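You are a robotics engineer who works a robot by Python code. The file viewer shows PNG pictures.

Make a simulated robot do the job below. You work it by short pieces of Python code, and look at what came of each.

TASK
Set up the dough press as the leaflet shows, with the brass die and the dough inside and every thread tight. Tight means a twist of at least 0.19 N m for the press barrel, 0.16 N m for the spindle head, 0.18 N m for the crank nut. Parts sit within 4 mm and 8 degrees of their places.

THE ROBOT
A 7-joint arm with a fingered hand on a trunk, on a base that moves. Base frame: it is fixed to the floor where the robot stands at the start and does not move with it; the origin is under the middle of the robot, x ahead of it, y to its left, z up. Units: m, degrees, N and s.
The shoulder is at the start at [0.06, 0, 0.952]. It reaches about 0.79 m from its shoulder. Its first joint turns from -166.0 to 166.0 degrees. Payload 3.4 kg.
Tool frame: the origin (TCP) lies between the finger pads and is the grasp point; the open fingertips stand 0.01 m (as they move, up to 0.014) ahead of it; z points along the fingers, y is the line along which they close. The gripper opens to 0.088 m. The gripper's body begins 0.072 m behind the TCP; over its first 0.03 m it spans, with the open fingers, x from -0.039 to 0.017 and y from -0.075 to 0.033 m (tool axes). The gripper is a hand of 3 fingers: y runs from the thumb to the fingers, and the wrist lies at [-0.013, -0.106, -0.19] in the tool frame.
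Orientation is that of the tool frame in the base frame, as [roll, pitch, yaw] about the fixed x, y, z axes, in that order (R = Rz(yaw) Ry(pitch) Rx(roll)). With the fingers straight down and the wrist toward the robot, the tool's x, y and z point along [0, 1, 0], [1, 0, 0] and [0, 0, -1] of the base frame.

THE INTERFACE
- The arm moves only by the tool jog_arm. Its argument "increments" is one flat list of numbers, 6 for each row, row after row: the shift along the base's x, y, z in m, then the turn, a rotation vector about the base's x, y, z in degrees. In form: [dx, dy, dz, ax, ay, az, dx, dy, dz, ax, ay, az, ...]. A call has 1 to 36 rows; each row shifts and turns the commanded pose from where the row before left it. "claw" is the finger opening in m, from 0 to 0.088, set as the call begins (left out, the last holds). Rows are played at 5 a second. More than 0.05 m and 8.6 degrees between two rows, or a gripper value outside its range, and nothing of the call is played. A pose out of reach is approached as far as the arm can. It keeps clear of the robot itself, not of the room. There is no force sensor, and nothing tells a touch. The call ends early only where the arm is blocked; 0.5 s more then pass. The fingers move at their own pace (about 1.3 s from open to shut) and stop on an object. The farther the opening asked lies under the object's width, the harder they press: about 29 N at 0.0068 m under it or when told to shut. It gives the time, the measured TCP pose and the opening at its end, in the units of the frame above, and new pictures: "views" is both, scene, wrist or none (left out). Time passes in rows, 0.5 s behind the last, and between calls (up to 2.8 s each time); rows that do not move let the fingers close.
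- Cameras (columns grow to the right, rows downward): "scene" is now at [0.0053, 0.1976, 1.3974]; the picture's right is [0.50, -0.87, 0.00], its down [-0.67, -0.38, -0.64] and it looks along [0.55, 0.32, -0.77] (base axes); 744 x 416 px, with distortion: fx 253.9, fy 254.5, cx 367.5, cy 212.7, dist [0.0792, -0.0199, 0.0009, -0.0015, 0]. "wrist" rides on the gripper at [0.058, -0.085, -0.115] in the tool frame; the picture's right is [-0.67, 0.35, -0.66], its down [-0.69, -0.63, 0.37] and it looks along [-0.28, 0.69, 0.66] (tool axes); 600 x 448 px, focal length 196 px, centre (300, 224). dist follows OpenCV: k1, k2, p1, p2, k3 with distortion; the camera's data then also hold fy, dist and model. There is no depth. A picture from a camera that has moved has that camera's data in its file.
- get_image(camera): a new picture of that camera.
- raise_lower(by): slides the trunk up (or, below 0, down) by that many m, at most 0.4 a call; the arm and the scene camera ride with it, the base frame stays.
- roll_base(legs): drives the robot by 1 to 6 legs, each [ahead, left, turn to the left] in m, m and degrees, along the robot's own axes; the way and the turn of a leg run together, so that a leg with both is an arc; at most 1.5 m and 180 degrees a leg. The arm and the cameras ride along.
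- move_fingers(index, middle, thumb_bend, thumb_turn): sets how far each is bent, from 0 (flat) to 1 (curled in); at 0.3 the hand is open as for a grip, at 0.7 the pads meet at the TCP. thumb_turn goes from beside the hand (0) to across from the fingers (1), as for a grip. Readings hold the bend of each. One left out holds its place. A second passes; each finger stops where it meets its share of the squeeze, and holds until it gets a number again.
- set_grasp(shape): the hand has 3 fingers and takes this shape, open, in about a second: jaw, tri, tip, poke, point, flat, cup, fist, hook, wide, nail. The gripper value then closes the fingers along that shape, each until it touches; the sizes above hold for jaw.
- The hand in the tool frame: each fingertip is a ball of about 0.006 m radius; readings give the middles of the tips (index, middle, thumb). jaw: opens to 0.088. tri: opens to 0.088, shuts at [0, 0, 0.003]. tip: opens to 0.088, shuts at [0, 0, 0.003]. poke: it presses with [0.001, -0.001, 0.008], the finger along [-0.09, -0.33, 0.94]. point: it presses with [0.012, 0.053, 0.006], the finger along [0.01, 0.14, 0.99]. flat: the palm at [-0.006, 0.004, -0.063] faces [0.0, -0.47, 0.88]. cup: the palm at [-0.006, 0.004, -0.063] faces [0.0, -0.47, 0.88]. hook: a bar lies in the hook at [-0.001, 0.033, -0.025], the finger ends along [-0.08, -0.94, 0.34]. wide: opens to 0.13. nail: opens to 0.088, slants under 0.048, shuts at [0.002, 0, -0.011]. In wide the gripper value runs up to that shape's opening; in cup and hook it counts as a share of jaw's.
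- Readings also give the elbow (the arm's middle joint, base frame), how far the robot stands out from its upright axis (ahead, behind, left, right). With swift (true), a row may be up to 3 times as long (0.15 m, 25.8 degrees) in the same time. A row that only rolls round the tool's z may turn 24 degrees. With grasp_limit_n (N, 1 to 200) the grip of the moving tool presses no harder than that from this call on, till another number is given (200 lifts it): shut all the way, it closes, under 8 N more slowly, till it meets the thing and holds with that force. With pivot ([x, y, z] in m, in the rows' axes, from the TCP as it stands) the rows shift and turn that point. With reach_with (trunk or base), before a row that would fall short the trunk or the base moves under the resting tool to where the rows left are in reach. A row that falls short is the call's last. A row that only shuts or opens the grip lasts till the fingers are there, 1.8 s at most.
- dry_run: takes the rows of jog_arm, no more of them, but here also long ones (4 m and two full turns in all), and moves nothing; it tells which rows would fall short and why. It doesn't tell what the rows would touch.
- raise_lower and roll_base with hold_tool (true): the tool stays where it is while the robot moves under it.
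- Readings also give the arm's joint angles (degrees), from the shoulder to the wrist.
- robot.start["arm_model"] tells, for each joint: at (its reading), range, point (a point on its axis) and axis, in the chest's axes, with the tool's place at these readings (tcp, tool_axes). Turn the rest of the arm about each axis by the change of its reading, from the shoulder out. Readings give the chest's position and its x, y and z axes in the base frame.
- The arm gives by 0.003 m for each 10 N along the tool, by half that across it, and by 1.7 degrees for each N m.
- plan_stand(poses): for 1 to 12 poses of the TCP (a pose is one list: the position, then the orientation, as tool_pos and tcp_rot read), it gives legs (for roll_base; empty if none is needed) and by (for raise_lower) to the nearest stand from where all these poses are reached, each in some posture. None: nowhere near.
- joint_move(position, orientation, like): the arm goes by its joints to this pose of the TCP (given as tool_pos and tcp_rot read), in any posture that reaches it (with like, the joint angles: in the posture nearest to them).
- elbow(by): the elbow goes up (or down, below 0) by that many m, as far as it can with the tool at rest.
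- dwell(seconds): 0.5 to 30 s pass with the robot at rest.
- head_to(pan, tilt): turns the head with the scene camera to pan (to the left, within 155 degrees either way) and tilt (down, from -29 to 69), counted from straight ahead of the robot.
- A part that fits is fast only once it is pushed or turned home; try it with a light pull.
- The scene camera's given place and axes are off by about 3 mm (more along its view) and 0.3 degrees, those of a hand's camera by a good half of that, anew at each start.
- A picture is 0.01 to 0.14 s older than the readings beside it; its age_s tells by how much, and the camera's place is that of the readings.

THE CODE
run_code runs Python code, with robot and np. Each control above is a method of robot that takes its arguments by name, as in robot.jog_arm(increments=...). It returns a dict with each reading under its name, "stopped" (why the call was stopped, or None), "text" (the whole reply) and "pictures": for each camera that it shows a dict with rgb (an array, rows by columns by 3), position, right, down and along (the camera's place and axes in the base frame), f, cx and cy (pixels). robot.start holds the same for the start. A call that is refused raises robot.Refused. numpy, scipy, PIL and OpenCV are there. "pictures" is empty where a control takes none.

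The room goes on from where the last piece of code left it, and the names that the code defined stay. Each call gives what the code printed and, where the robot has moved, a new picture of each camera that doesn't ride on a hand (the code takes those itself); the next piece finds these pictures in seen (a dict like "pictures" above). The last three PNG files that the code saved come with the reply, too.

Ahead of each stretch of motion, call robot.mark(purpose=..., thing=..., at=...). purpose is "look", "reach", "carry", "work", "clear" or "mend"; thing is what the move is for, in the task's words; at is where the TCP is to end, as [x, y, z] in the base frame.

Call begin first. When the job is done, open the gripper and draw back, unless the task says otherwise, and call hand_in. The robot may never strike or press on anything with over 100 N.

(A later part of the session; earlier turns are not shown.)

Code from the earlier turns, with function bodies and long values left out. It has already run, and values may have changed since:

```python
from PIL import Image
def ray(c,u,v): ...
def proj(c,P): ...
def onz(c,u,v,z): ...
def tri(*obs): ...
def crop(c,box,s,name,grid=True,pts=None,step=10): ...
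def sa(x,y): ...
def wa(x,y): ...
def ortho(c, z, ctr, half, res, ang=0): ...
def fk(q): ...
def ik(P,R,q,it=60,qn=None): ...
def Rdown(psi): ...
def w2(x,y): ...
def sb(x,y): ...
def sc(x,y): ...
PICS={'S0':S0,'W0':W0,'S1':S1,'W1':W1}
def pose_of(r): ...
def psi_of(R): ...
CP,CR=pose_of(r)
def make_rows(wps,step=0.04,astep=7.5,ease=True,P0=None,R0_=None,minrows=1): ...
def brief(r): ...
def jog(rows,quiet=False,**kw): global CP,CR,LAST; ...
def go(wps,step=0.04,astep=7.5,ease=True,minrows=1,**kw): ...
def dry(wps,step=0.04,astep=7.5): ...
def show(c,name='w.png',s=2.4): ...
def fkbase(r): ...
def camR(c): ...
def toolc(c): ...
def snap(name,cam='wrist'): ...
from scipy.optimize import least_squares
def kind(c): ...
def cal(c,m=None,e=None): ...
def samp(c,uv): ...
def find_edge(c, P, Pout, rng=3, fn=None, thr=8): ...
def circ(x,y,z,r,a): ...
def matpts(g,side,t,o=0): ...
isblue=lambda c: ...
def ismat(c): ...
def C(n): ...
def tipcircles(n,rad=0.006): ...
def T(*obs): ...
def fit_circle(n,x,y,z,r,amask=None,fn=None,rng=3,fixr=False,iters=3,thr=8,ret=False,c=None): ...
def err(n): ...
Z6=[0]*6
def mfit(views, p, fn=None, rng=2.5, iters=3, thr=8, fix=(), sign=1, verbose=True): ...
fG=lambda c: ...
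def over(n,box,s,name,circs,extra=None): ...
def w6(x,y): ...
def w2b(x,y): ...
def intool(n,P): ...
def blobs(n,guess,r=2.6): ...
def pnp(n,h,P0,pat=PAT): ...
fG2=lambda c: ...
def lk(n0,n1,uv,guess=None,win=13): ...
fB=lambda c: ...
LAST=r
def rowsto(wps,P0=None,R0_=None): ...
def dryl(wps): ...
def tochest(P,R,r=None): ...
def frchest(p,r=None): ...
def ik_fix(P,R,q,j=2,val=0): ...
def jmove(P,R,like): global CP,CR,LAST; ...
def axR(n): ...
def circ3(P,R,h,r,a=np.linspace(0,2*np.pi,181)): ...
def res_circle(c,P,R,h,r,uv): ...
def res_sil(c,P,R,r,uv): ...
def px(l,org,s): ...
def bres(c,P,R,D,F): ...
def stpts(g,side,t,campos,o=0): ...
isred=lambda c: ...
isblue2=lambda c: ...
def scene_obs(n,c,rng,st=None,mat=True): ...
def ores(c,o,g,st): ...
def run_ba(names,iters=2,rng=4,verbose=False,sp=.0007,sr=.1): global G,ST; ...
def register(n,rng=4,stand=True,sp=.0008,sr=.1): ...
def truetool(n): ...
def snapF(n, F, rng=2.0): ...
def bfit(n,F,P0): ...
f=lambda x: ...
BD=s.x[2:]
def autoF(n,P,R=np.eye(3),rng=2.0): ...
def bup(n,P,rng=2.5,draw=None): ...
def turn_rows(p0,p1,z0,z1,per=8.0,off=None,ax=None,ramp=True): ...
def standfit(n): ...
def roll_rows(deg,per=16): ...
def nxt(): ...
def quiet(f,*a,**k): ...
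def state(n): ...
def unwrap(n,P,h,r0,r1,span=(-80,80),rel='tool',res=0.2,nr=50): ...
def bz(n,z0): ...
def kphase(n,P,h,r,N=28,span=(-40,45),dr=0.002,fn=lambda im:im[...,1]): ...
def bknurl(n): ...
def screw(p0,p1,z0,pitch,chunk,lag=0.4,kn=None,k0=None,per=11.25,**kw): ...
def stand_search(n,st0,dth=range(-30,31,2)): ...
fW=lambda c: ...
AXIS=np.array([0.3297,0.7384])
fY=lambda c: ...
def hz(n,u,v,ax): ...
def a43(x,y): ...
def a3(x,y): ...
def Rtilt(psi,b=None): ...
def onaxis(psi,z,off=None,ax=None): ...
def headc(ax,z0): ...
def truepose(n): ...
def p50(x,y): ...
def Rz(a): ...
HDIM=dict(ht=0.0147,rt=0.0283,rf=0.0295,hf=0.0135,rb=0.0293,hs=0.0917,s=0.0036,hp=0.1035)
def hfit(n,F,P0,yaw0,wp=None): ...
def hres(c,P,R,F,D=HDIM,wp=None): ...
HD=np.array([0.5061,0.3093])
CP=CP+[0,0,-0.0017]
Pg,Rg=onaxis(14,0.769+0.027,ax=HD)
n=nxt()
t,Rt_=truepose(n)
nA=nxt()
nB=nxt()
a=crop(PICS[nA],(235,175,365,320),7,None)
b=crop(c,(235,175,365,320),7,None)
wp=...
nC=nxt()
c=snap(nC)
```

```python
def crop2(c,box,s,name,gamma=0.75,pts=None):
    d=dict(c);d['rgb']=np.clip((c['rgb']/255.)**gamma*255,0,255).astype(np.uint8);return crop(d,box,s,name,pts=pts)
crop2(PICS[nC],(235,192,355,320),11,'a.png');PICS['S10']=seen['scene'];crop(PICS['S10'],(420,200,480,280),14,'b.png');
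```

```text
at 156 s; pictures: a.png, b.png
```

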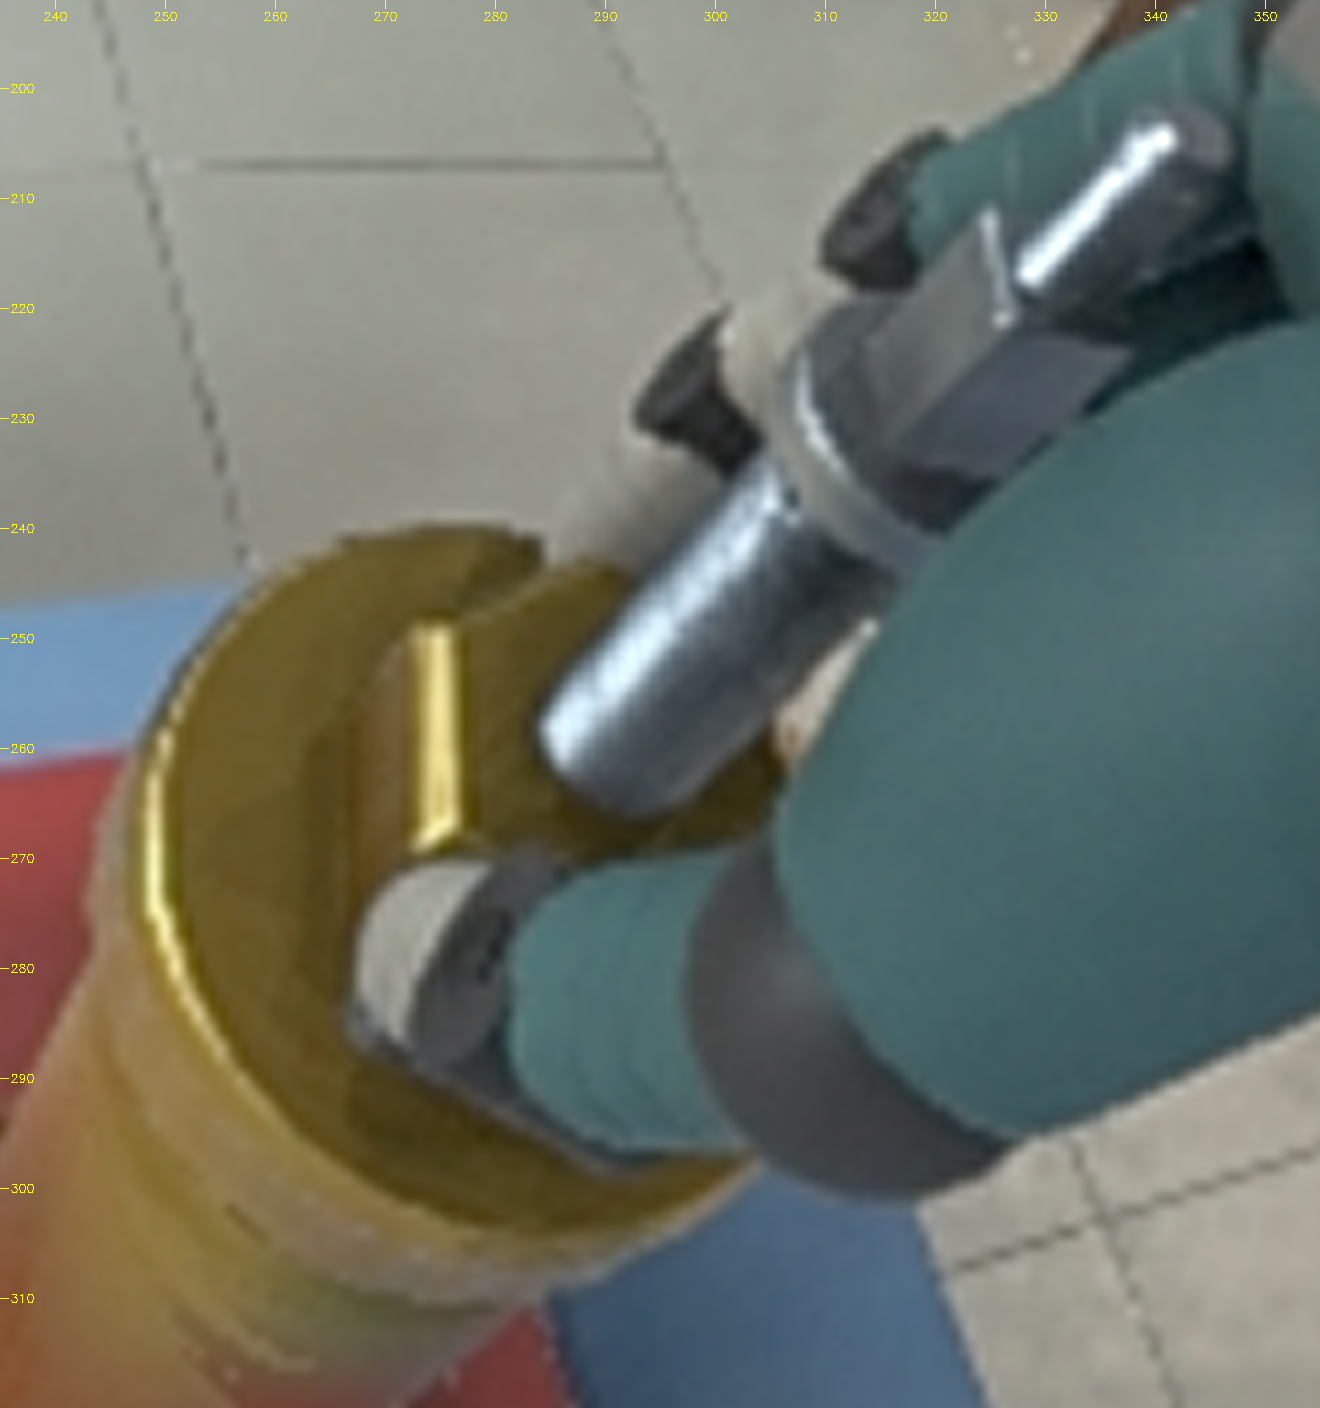

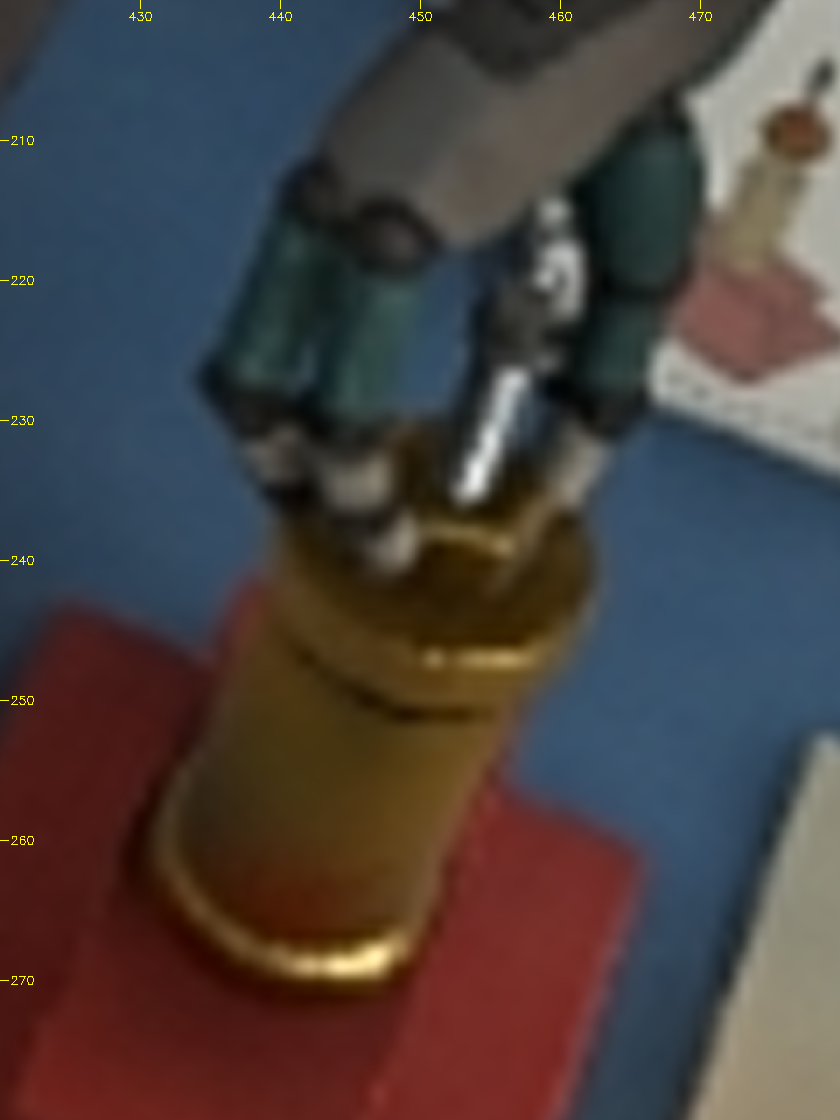

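```python
o=(235,192)
H58=dict(top=px([(168,735),(153,810),(156,900),(185,1000),(240,1090),(320,1170),(430,1225),(540,1240),(640,1220)],o,11),far=px([(500,527),(420,527),(330,548),(250,595),(185,665)],o,11),bot=px([(88,880),(100,990),(150,1110),(250,1220),(360,1285),(460,1304),(550,1292)],o,11),
 pts=px([(988,210),(1005,325),(1135,347),(1195,135)],o,11),hex=list(zip((150,210),px([(455,627),(462,835)],o,11))))
Ph,Rh=hfit('W58',H58,[*AXIS,.958],100)
Hq=dict(H58);Hq.pop('bot');hfit('W58',Hq,[*AXIS,.958],100)
# barrel collar + silhouettes in the same picture
o2=(205,180)
Fb=dict(col=px([(205,960),(182,1030),(190,1110),(235,1185),(300,1222),(380,1233),(460,1208),(515,1160)],o2,8),sil=px([(295,810),(270,860),(250,900),(555,1105),(590,1068)],o2,8))
c=C(nC);s=least_squares(lambda x:bres(c,x,np.eye(3),BD,Fb),[*AXIS,.835],x_scale=1e-3);print(s.x,s.fun.round(2))
s=least_squares(lambda x:bres(c,np.r_[x,0.8355],np.eye(3),BD,Fb),AXIS,x_scale=1e-3);print(s.x,s.fun.round(2))
register('S10')
pts=np.vstack([circ3(Ph,Rh,0,.0293),circ3(Ph,Rh,0.0147,.0283),circ3(np.r_[AXIS,.8355],np.eye(3),BD[4],BD[5]),circ3(Ph,Rh,0.1035,.003)])
crop(PICS['S10'],(420,200,480,280),14,'b.png',pts=proj(C('S10'),pts[::3]));
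```

```text
W58 base [0.3301 0.7374 0.9594] tilt 2.57 toward 54 yaw 98.9 rms 0.36 | tool: base [-0.0105 -0.0011  0.0297] axis [ 0.2978 -0.0152 -0.9545] tip [ 0.0203 -0.0026 -0.0691]
W58 base [0.3303 0.7374 0.9596] tilt 2.49 toward 53 yaw 98.5 rms 0.35 | tool: base [-0.0106 -0.0012  0.0295] axis [ 0.2993 -0.0161 -0.954 ] tip [ 0.0204 -0.0029 -0.0692]
[0.3302 0.7379 0.8375] [ 0.88  0.19 -0.1  -0.29  0.22  0.16 -0.02 -0.    0.21  0.33  0.43  0.49 -0.25]
[0.3299 0.7381] [ 0.78  0.17 -0.06 -0.2   0.3   0.17 -0.09 -0.16  0.31  0.42  0.51  0.57 -0.16]
reg S10 [0.59 0.38 0.74] [ 0.    0.   -0.01] [(0, 35, 0.04, 0.1), (5, 16, 0.11, 0.17), (1, 6, -0.04, 0.06), (6, 35, 0.05, 0.13), (2, 11, -0.0, 0.1), (7, 34, -0.24, 0.17), (3, 35, -0.04, 0.14), (8, 35, -0.11, 0.21)]
at 156 s; pictures: b.png
```

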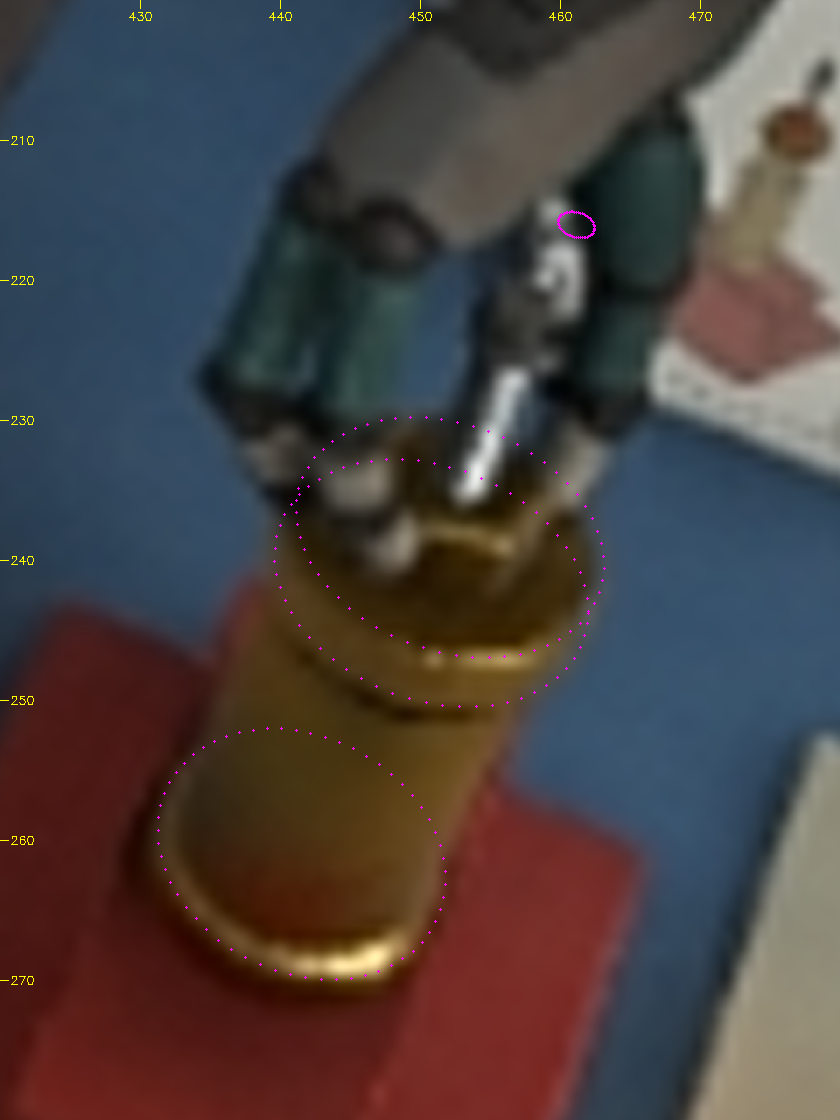

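```python
AXIS=np.array([0.3298,0.7383])
t,Rt_=truepose(nC);lever=Ph-t;Rfix=axR(Rh[:,2]).T
foot=CP+lever+np.r_[AXIS-Ph[:2],0];P1=foot-Rfix@lever;R1=Rfix@CR
rows=np.vstack([make_rows([(P1+[0,0,-0.005],R1)],step=0.003,astep=1.3,ease=False),[[0,0,-0.003,0,0,0]]*2,[[0,0,-0.0025,0,0,0]]*2])
jog(rows)
nD=nxt();c=snap(nD);register(nD);print(truepose(nD)[0]-CP)
crop2(c,(235,192,355,320),11,'a.png');
```

```text
t 157.6 pos [0.3284 0.7373 0.9782] psi 159.9 rot [-179.1, -17.7, -110.4] w 0.0232 stop None 
   err mm [ 0.6 -0.3  3.7] rot err [-0.21 -0.09 -0.11] q [-2.1, 62.5, 38.1, 49.1, -3.3, 102.3, -100.2] 
   tips [[0.0047, 0.0174, 0.0031], [-0.0089, 0.0186, 0.0029], [0.0007, -0.0198, 0.0033]] bend [0.59, 0.6, 0.59, 1.0]
W59 rest pose [0.3285 0.7371 0.977 ] psi 159.86 err mm [ 0.7 -0.5  2.5] rot err [-0.18 -0.23 -0.13]
reg W59 [ 0.52  0.35 -0.22] [-0.06  0.02 -0.01] [(5, 35, -0.02, 0.33), (1, 22, 0.09, 0.12), (6, 11, -0.37, 0.15), (7, 15, 0.14, 0.37), (8, 35, 0.02, 0.18)]
[0.0012 0.0001 0.0026]
at 158 s; pictures: scene, a.png
```

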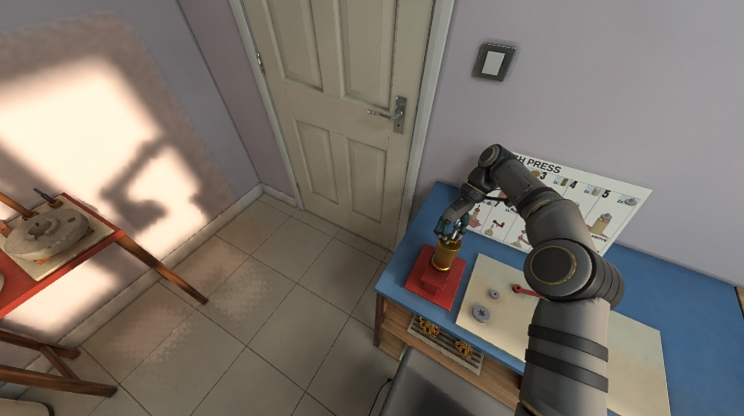

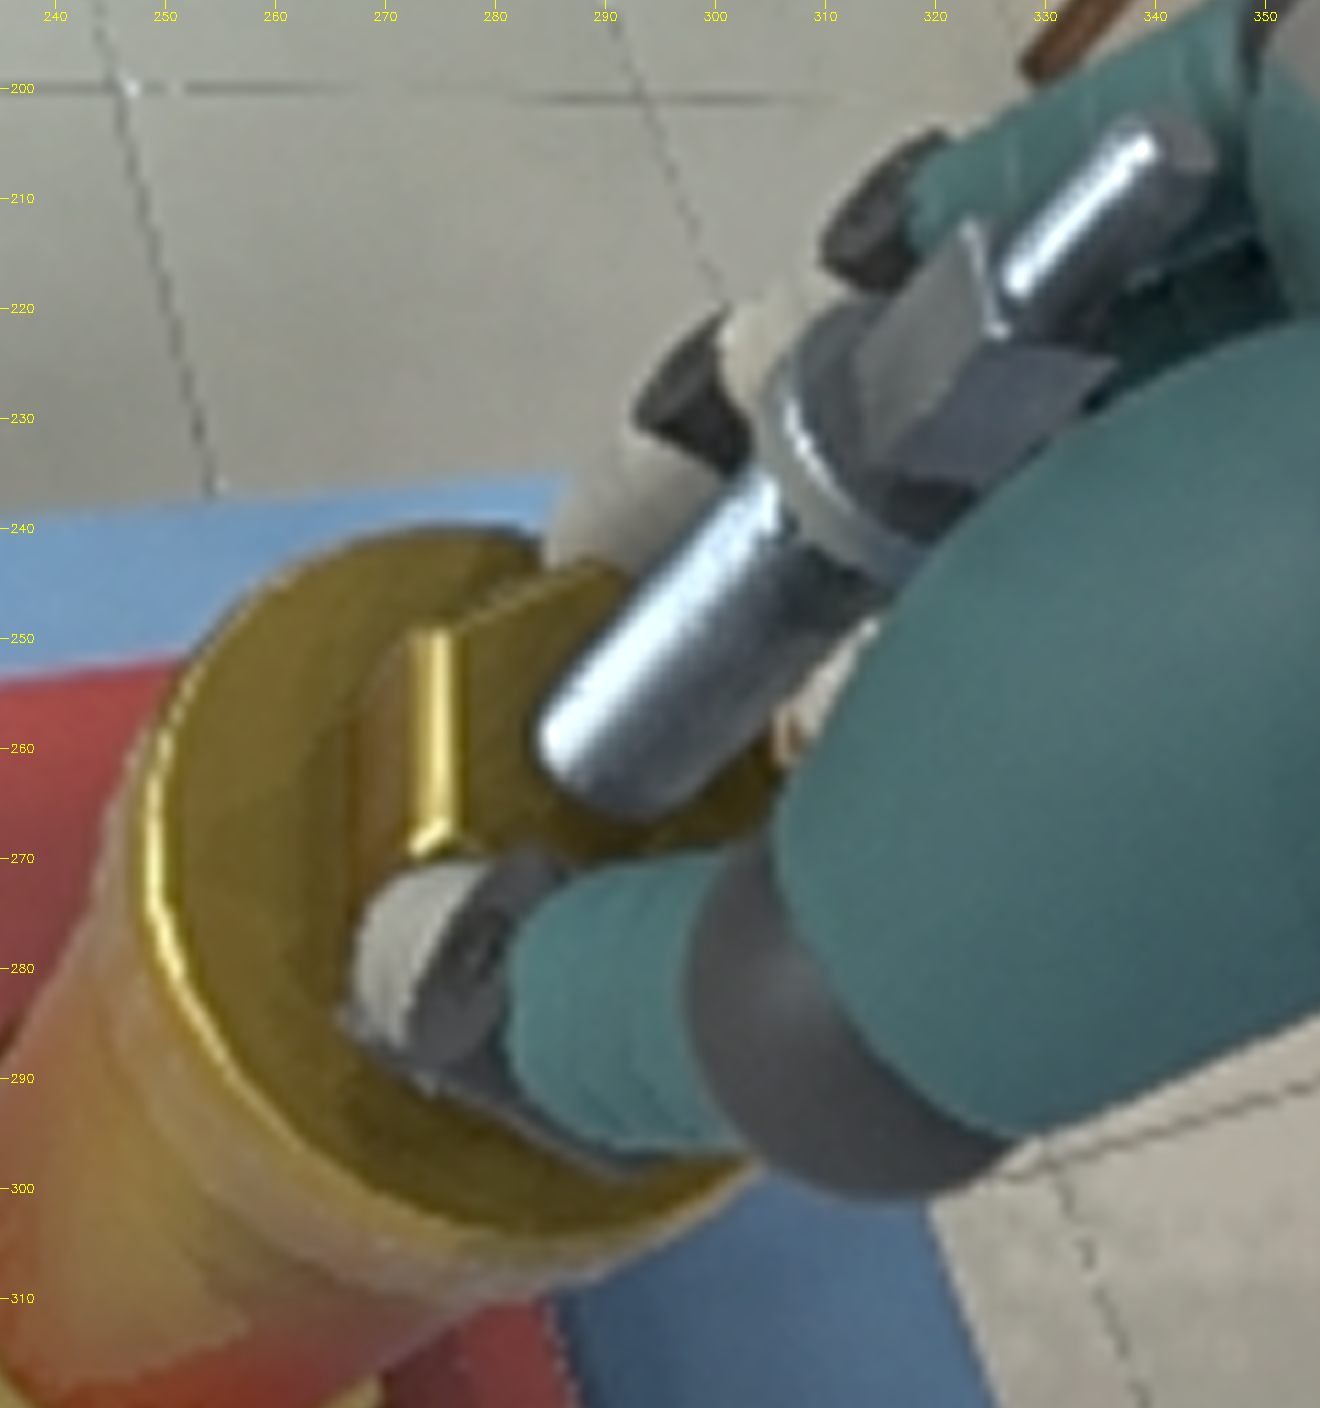

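```python
H59=dict(top=px([(168,735),(153,810),(156,900),(185,1000),(240,1090),(320,1170),(430,1225),(540,1240),(640,1220)],o,11),far=px([(500,530),(420,528),(330,550),(250,597),(185,665)],o,11),
 pts=px([(972,222),(997,333),(1118,360),(1178,145)],o,11),hex=list(zip((150,210),px([(453,632),(458,835)],o,11))))
Ph,Rh=hfit(nD,H59,[*AXIS,.946],100)
```

```text
W59 base [0.3306 0.7384 0.9447] tilt 0.19 toward -15 yaw 98.3 rms 0.31 | tool: base [-0.011  -0.0007  0.0305] axis [ 0.3016 -0.0212 -0.9532] tip [ 0.0203 -0.0029 -0.0681]
at 158 s; pictures: none, as the robot has not moved
```

```python
t,Rt_=truepose(nD);RB=CR.copy();PSI0=160
AXIS=np.array([0.3299,0.7383])
gz=Ph[2]+0.028
OFF=Rt_.T@(np.array([0.3302,0.7383,gz])-t);print(OFF)
def onaxis(psi,z,off=None,ax=None):
    off=OFF if off is None else off;ax=AXIS if ax is None else ax
    R=Rz(psi-PSI0)@RB;return np.r_[ax,z]-R@off,R
z0=(CP+CR@OFF)[2];print(z0,onaxis(160,z0)[0]-CP)
robot.mark(purpose='work',thing='spindle head',at=onaxis(-110,z0-0.0024)[0].tolist())
jog(turn_rows(160,-110,z0,z0-0.0024,per=8.0))
n=nxt();c=snap(n);state(n);print(truepose(n)[0]-CP);crop2(c,(235,192,355,320),11,'a.png');
```

```text
[-0.0023 -0.0008  0.0039]
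0.970074448278696 [0.0009 0.0001 0.    ]
t 165.3 pos [0.329  0.7377 0.9744] psi -110.0 rot [-179.4, -17.4, -20.2] w 0.0227 stop None 
   err mm [-1.5  0.6  2.3] rot err [-0.08  0.17 -0.  ] q [-69.2, 71.8, -72.3, 62.2, 31.6, 104.9, 147.7] 
   tips [[0.0051, 0.0183, 0.0038], [-0.01, 0.0181, 0.0032], [0.0009, -0.0199, 0.003]] bend [0.59, 0.59, 0.59, 1.0]
W60 rest pose [0.3312 0.7387 0.9742] psi -110.05 err mm [0.7 1.6 2.2] rot err [ 0.06  0.22 -0.03]
W60 psi -110 yaw lag [-0.   -0.03  0.06] dz mm 2.3 2.2 stand turn -0.03 shift [-0.4  1.3] w 0.0227 tips x [0.0051, -0.01, 0.0009] None
[0.0001 0.0022 0.0022]
at 165 s; pictures: scene, a.png
```

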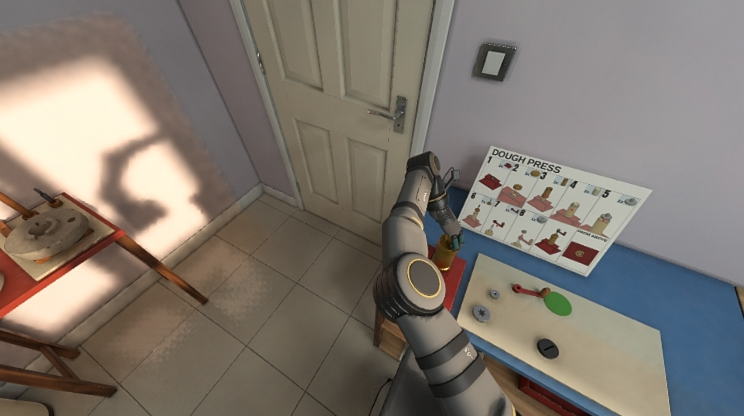

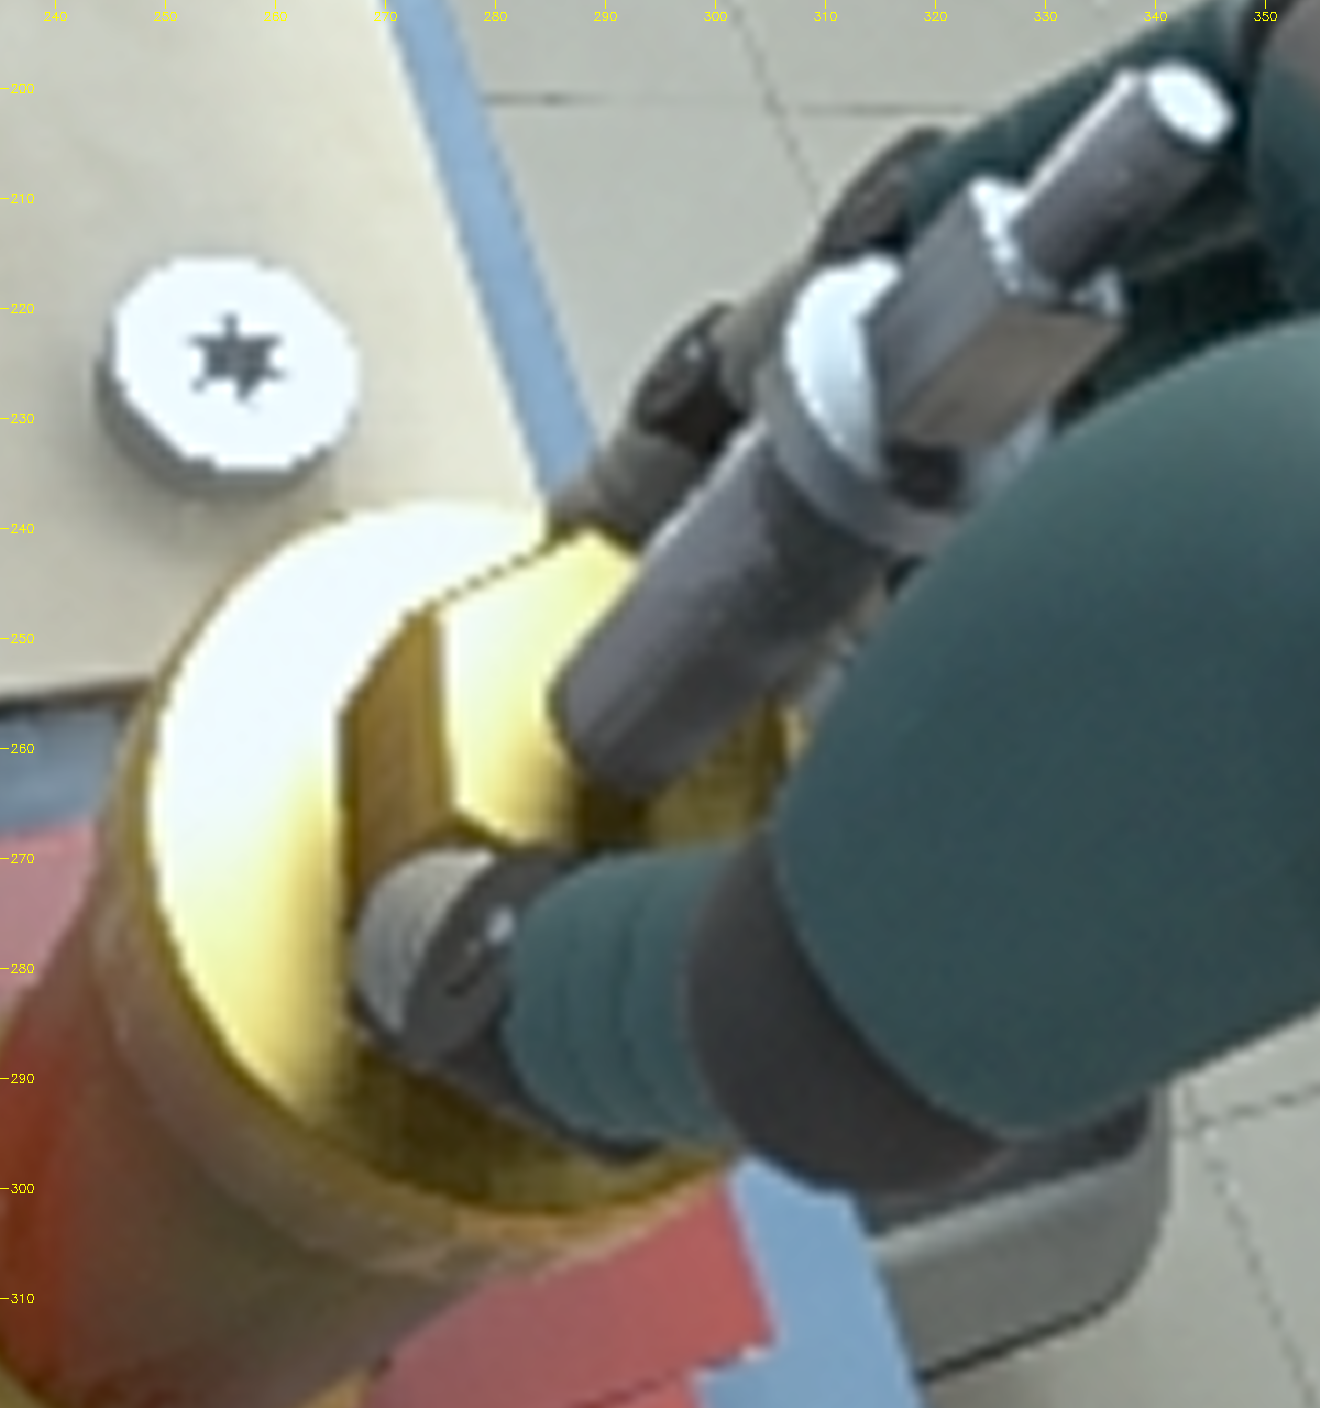

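```python
H60=dict(top=px([(165,700),(147,790),(152,880),(180,980),(235,1075),(315,1160),(430,1212),(540,1228),(640,1208)],o,11),far=px([(500,502),(420,500),(330,520),(250,568),(185,640)],o,11),
 pts=px([(975,187),(1003,295),(1122,322),(1190,103)],o,11),hex=list(zip((90,150,210),px([(590,532),(443,612),(455,808)],o,11))))
Ph,Rh=hfit('W60',H60,[*AXIS,.943],-171)
t,Rt_=truepose('W60');print([(Rh.T@(t+Rt_@q-Ph)*1e3).round(1).tolist() for q in PICS['W60']['tips']])
```

```text
W60 base [0.3308 0.7406 0.9454] tilt 1.58 toward 49 yaw -169.8 rms 0.45 | tool: base [-0.0088 -0.0009  0.0275] axis [ 0.3045 -0.0358 -0.9518] tip [ 0.0227 -0.0046 -0.071 ]
[[4.9, 20.4, 26.1], [17.3, 12.8, 22.1], [-10.6, -14.7, 26.9]]
at 165 s; pictures: none, as the robot has not moved
```

```python
def barrelpts(n,ax=None,z0=0.8355):
    ax=AXIS if ax is None else ax;c=C(n);P=np.r_[ax,z0];a0=np.arctan2(*(c['position']-P)[[1,0]]);D=np.linalg.norm((c['position']-P)[:2]);rs=BD[3]
    L_=[P+np.array([[rs*np.cos(a),rs*np.sin(a),h] for h in np.linspace(0.02,0.11,30)]) for a in (a0-np.arccos(rs/D),a0+np.arccos(rs/D))]
    return np.vstack(L_+[circ3(P,np.eye(3),BD[4],BD[5],a0+np.radians(np.linspace(-100,100,60)))])
def headpts(P,R): return np.vstack([circ3(P,R,0,.0293)[::2],circ3(P,R,0.0147,.0283)[::2],circ3(P,R,0.078,.0085)[::5],circ3(P,R,0.1035,.0025)[::9]])
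a=crop2(PICS['W59'],(215,190,355,345),6.5,None,pts=proj(C('W59'),np.vstack([barrelpts('W59'),headpts(np.r_[AXIS,.9447],np.eye(3))])))
b=crop2(PICS['W60'],(215,190,355,345),6.5,None,pts=proj(C('W60'),np.vstack([barrelpts('W60'),headpts(np.r_[AXIS,.9447],np.eye(3))])))
Image.fromarray(np.hstack([a,b])).save('d.png');register('W60');show(PICS['W60'])
```

```text
reg W60 [ 0.18  0.86 -0.33] [ 0.09  0.09 -0.14] [(0, 70, 0.03, 0.09), (5, 35, -0.04, 0.42), (1, 66, 0.24, 0.11), (6, 10, -0.15, 0.14), (7, 25, -0.07, 0.4), (3, 42, -0.01, 0.17), (8, 13, 0.02, 0.12), (4, 36, 0.02, 0.53)]
at 165 s; pictures: d.png, w.png
```

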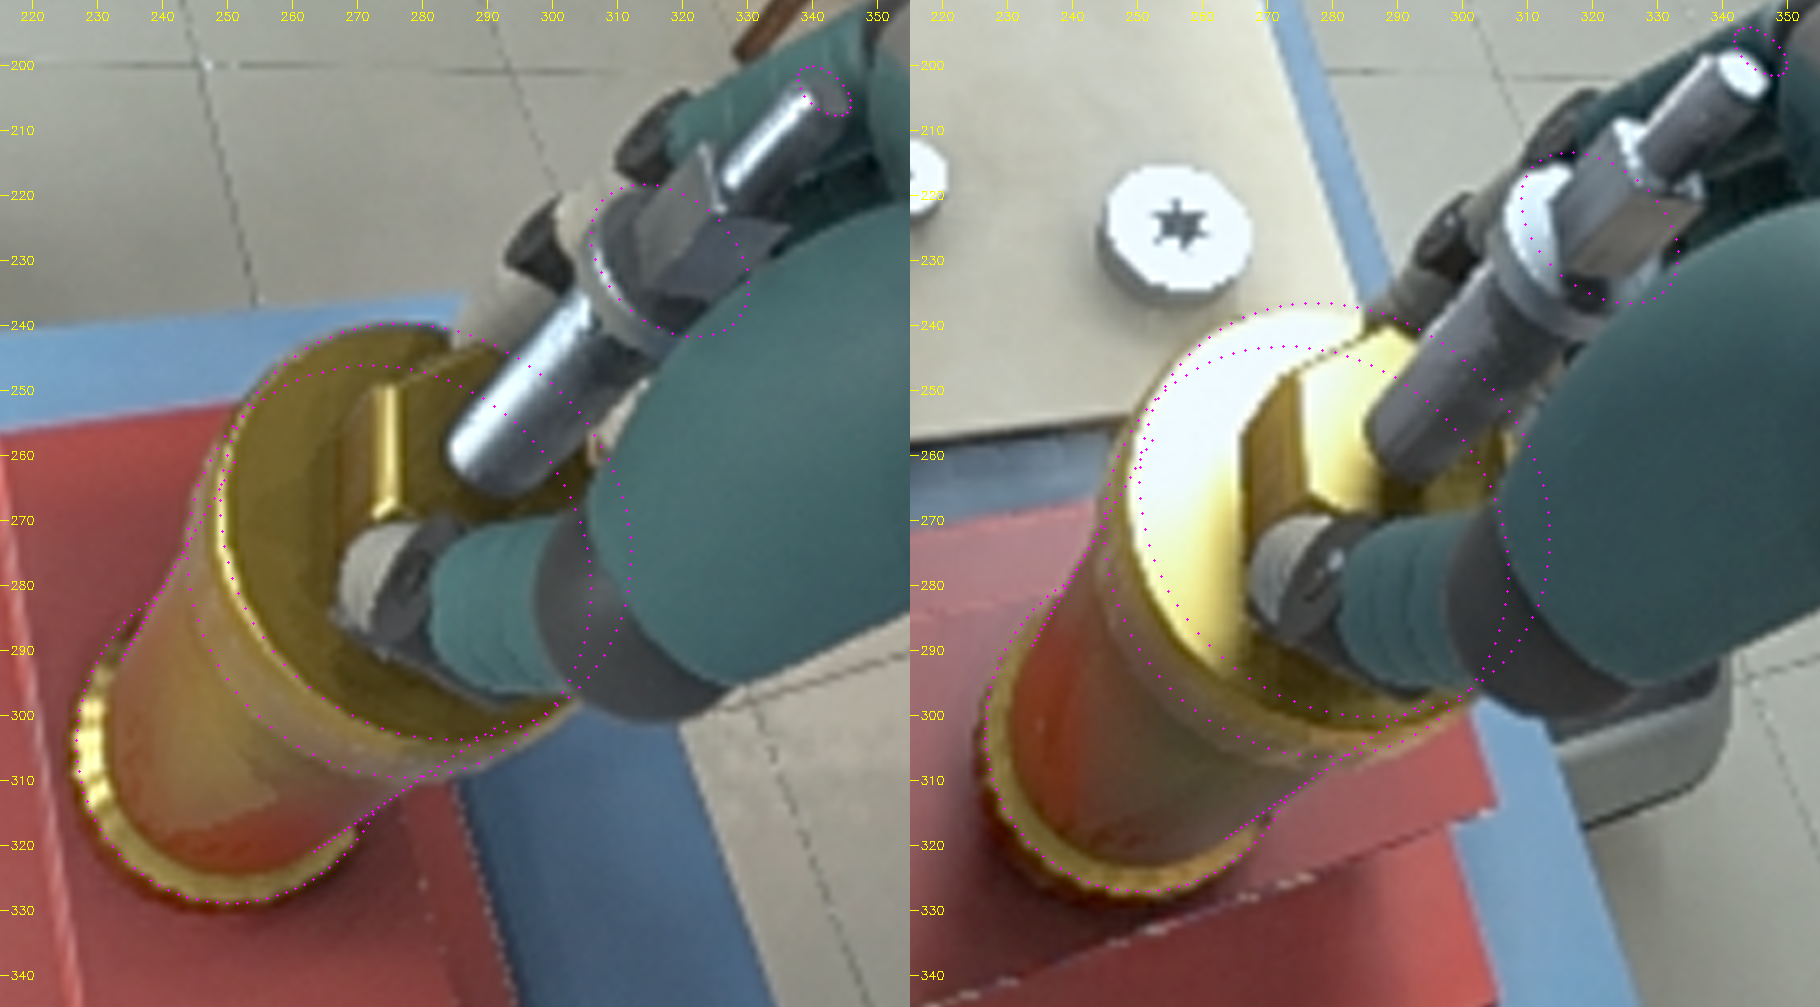

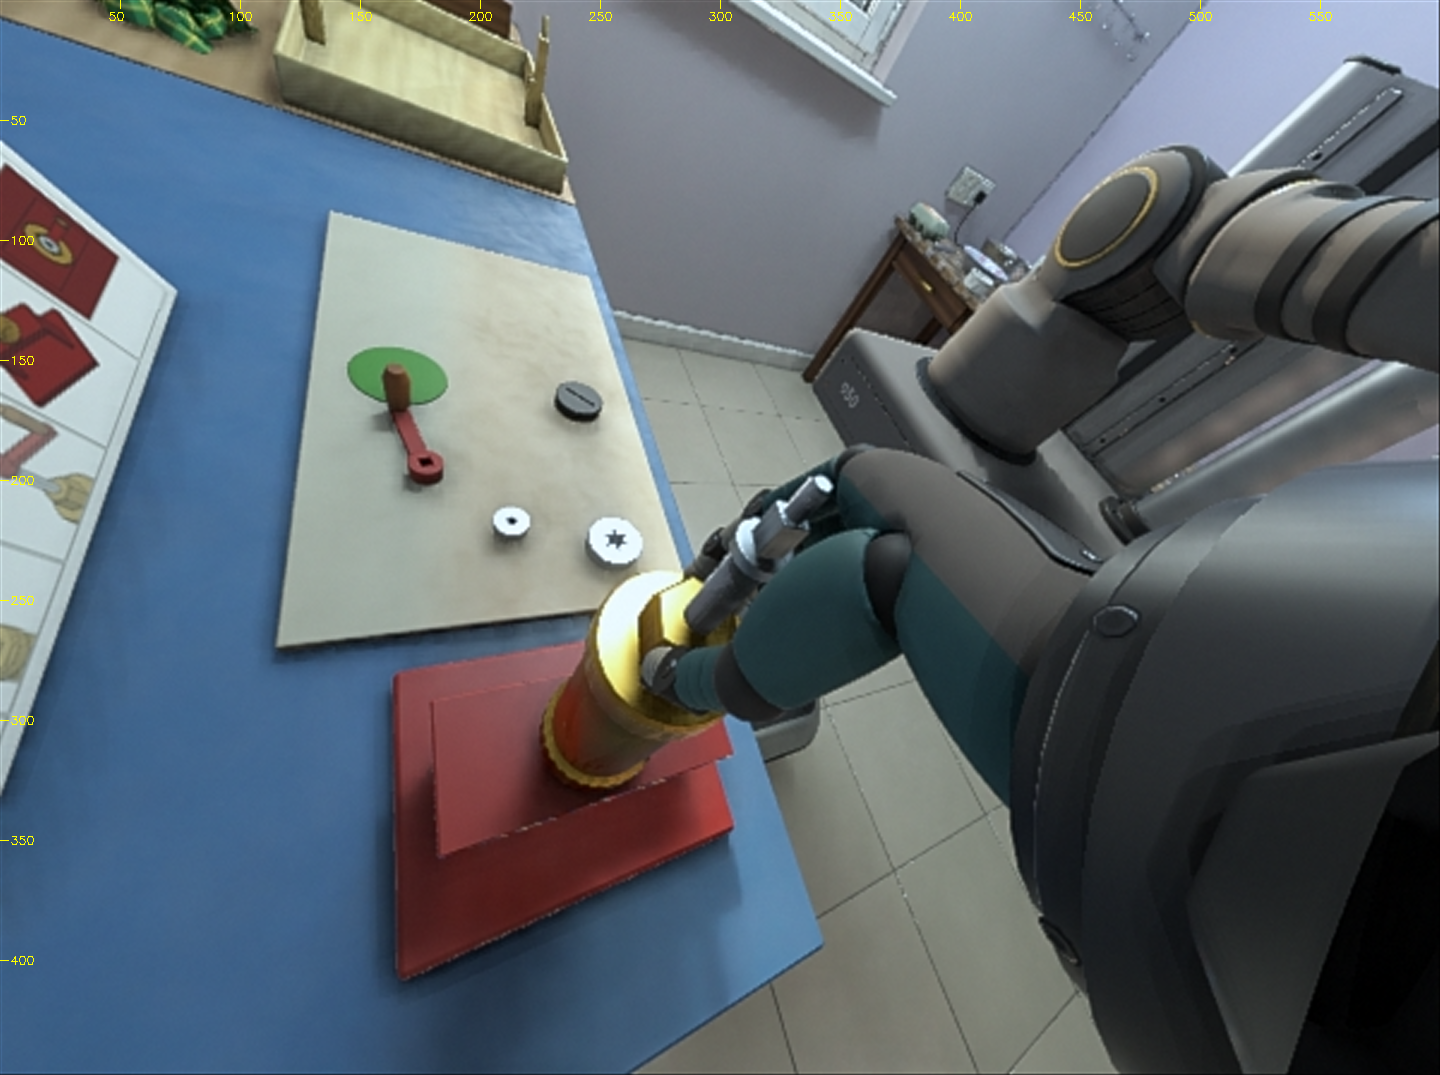

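```python
import inspect
print(HDIM)
n=nxt();snap(n);state(n)
c=snap('S_a','scene')
Image.fromarray(c['rgb']).resize((1488,832),Image.BICUBIC).save('s.png')
Image.fromarray(PICS[n]['rgb']).resize((1200,896),Image.BICUBIC).save('w.png')
print(n, sorted(PICS.keys()))
```

```text
{'ht': 0.0147, 'rt': 0.0283, 'rf': 0.0295, 'hf': 0.0135, 'rb': 0.0293, 'hs': 0.0917, 's': 0.0036, 'hp': 0.1035}
W61 rest pose [0.3312 0.7387 0.9742] psi -110.05 err mm [0.7 1.6 2.2] rot err [ 0.06  0.22 -0.03]
W61 psi -110 yaw lag [-0.   -0.03  0.06] dz mm 2.3 2.2 stand turn -0.01 shift [-0.5  1.4] w 0.0227 tips x [0.0051, -0.01, 0.0009] None
W61 ['S0', 'S1', 'S10', 'S2', 'S3', 'S4', 'S5', 'S6', 'S7', 'S8', 'S9', 'S_a', 'W0', 'W1', 'W10', 'W11', 'W12', 'W13', 'W14', 'W15', 'W16', 'W17', 'W18', 'W19', 'W2', 'W20', 'W21', 'W22', 'W23', 'W24', 'W25', 'W26', 'W27', 'W28', 'W29', 'W3', 'W30', 'W31', 'W32', 'W33', 'W34', 'W35', 'W36', 'W37', 'W38', 'W39', 'W4', 'W40', 'W41', 'W42', 'W43', 'W44', 'W45', 'W46', 'W47', 'W48', 'W49', 'W5', 'W50', 'W51', 'W52', 'W53', 'W54', 'W55', 'W56', 'W57', 'W58', 'W59', 'W6', 'W60', 'W61', 'W7', 'W8', 'W9']
at 165 s; pictures: s.png, w.png
```

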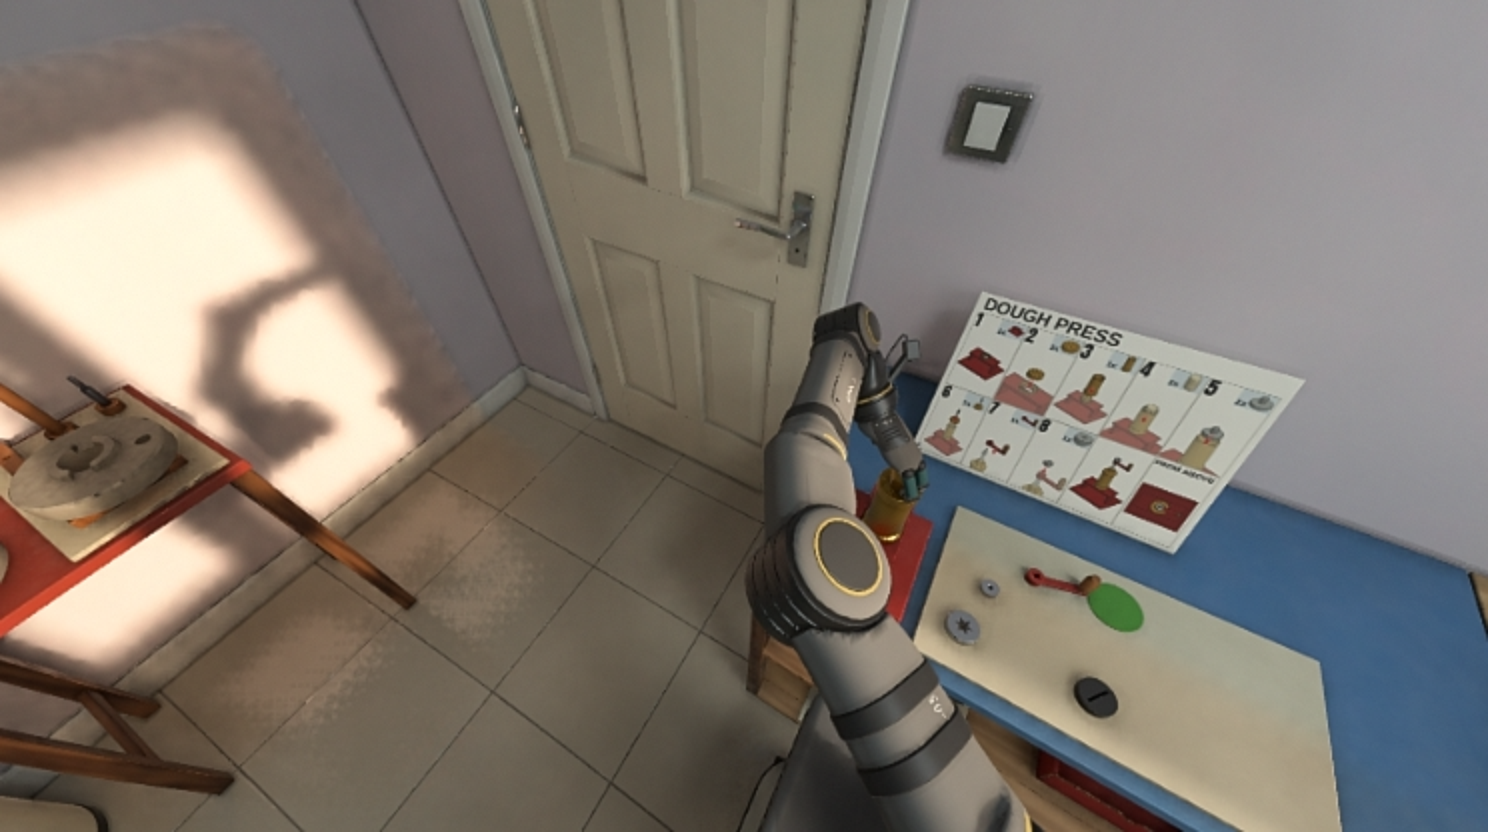

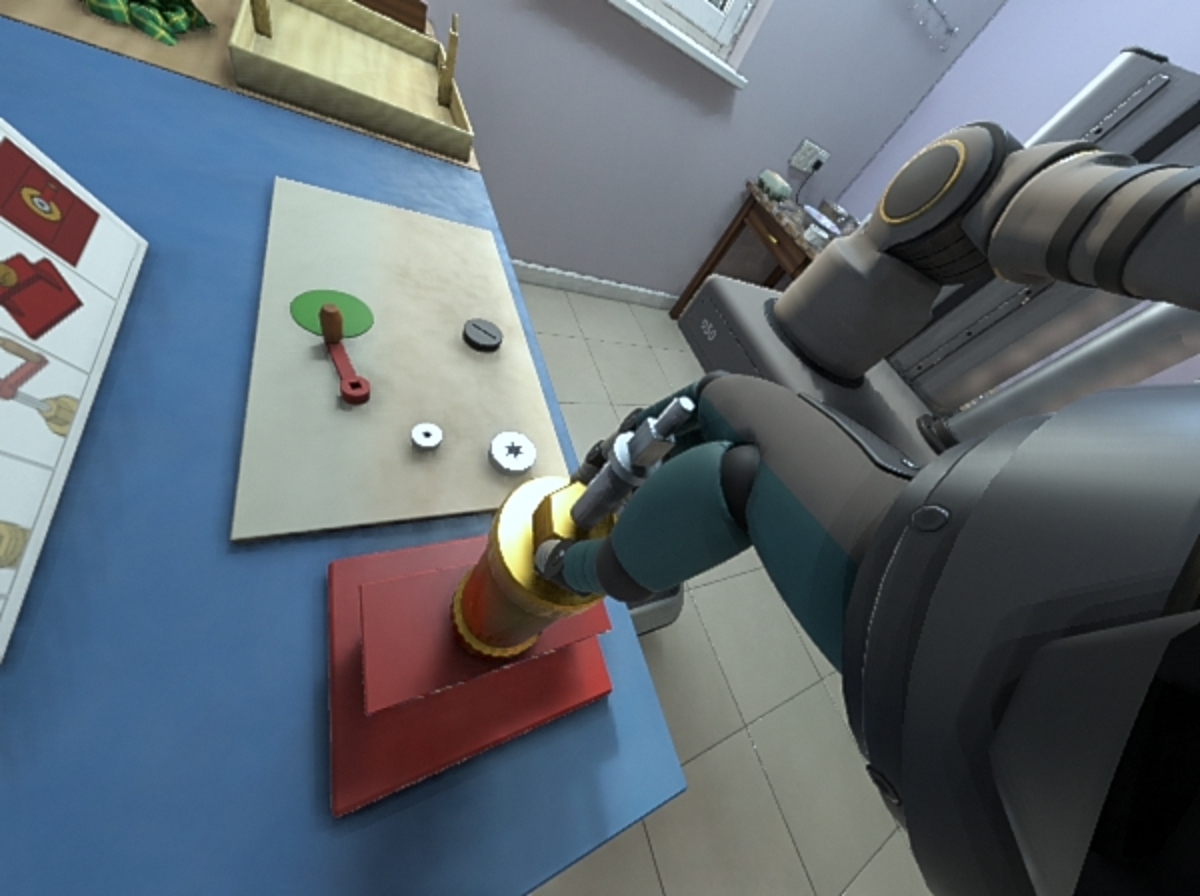

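```python
zg=0.9703
P,R=onaxis(130,zg)
robot.mark(purpose="work",thing="spindle head",at=[float(x) for x in P])
Pa,Ra=onaxis(-110,0.9690);Pb,Rb=onaxis(-110,zg)
r1=rowsto([(Pa,Ra),(Pb,Rb)])
n_=int(np.ceil(240/8.2));w=np.ones(n_+1);w[0]=w[-1]=.5;f=np.cumsum(w)/w.sum()
r2=rowsto([onaxis(-110+240*t,zg) for t in f],Pb,Rb)
rows=np.vstack([r1,r2]);print(len(rows))
jog(rows,claw=0.046)
n=nxt();snap(n);state(n)
c=C(n)
uv=proj(c,np.array([[*AXIS,0.98]]))[0];print(uv)
pts=np.vstack([proj(c,headpts(np.r_[AXIS,0.9423],np.eye(3)))])
crop(PICS[n],(220,170,380,330),6,'w.png',pts=pts)
crop(PICS[n],(220,170,380,330),6,'w2.png')
```

```text
33
t 172.8 pos [0.3278 0.7391 0.9758] psi 130.0 rot [-179.2, -17.4, -140.2] w 0.047 stop None 
   err mm [-0.8  0.7  1.1] rot err [ 0.03 -0.14  0.06] q [11.2, 52.7, 40.9, 70.2, 6.0, 79.1, -82.2] 
   tips [[0.0058, 0.029, 0.0036], [-0.0093, 0.0298, 0.0045], [-0.0004, -0.0298, 0.003]] bend [0.48, 0.49, 0.47, 1.0]
W62 rest pose [0.3294 0.7393 0.9745] psi 129.94 err mm [ 0.8  1.  -0.2] rot err [ 0.13 -0.44 -0.04]
W62 psi 130 yaw lag [ 0.06 -0.04 -0.15] dz mm 1.1 -0.2 stand turn 0.06 shift [-0.8  0.5] w 0.047 tips x [0.0058, -0.0093, -0.0004] None
[291.526  257.4411]
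at 173 s; pictures: scene, w.png, w2.png
```

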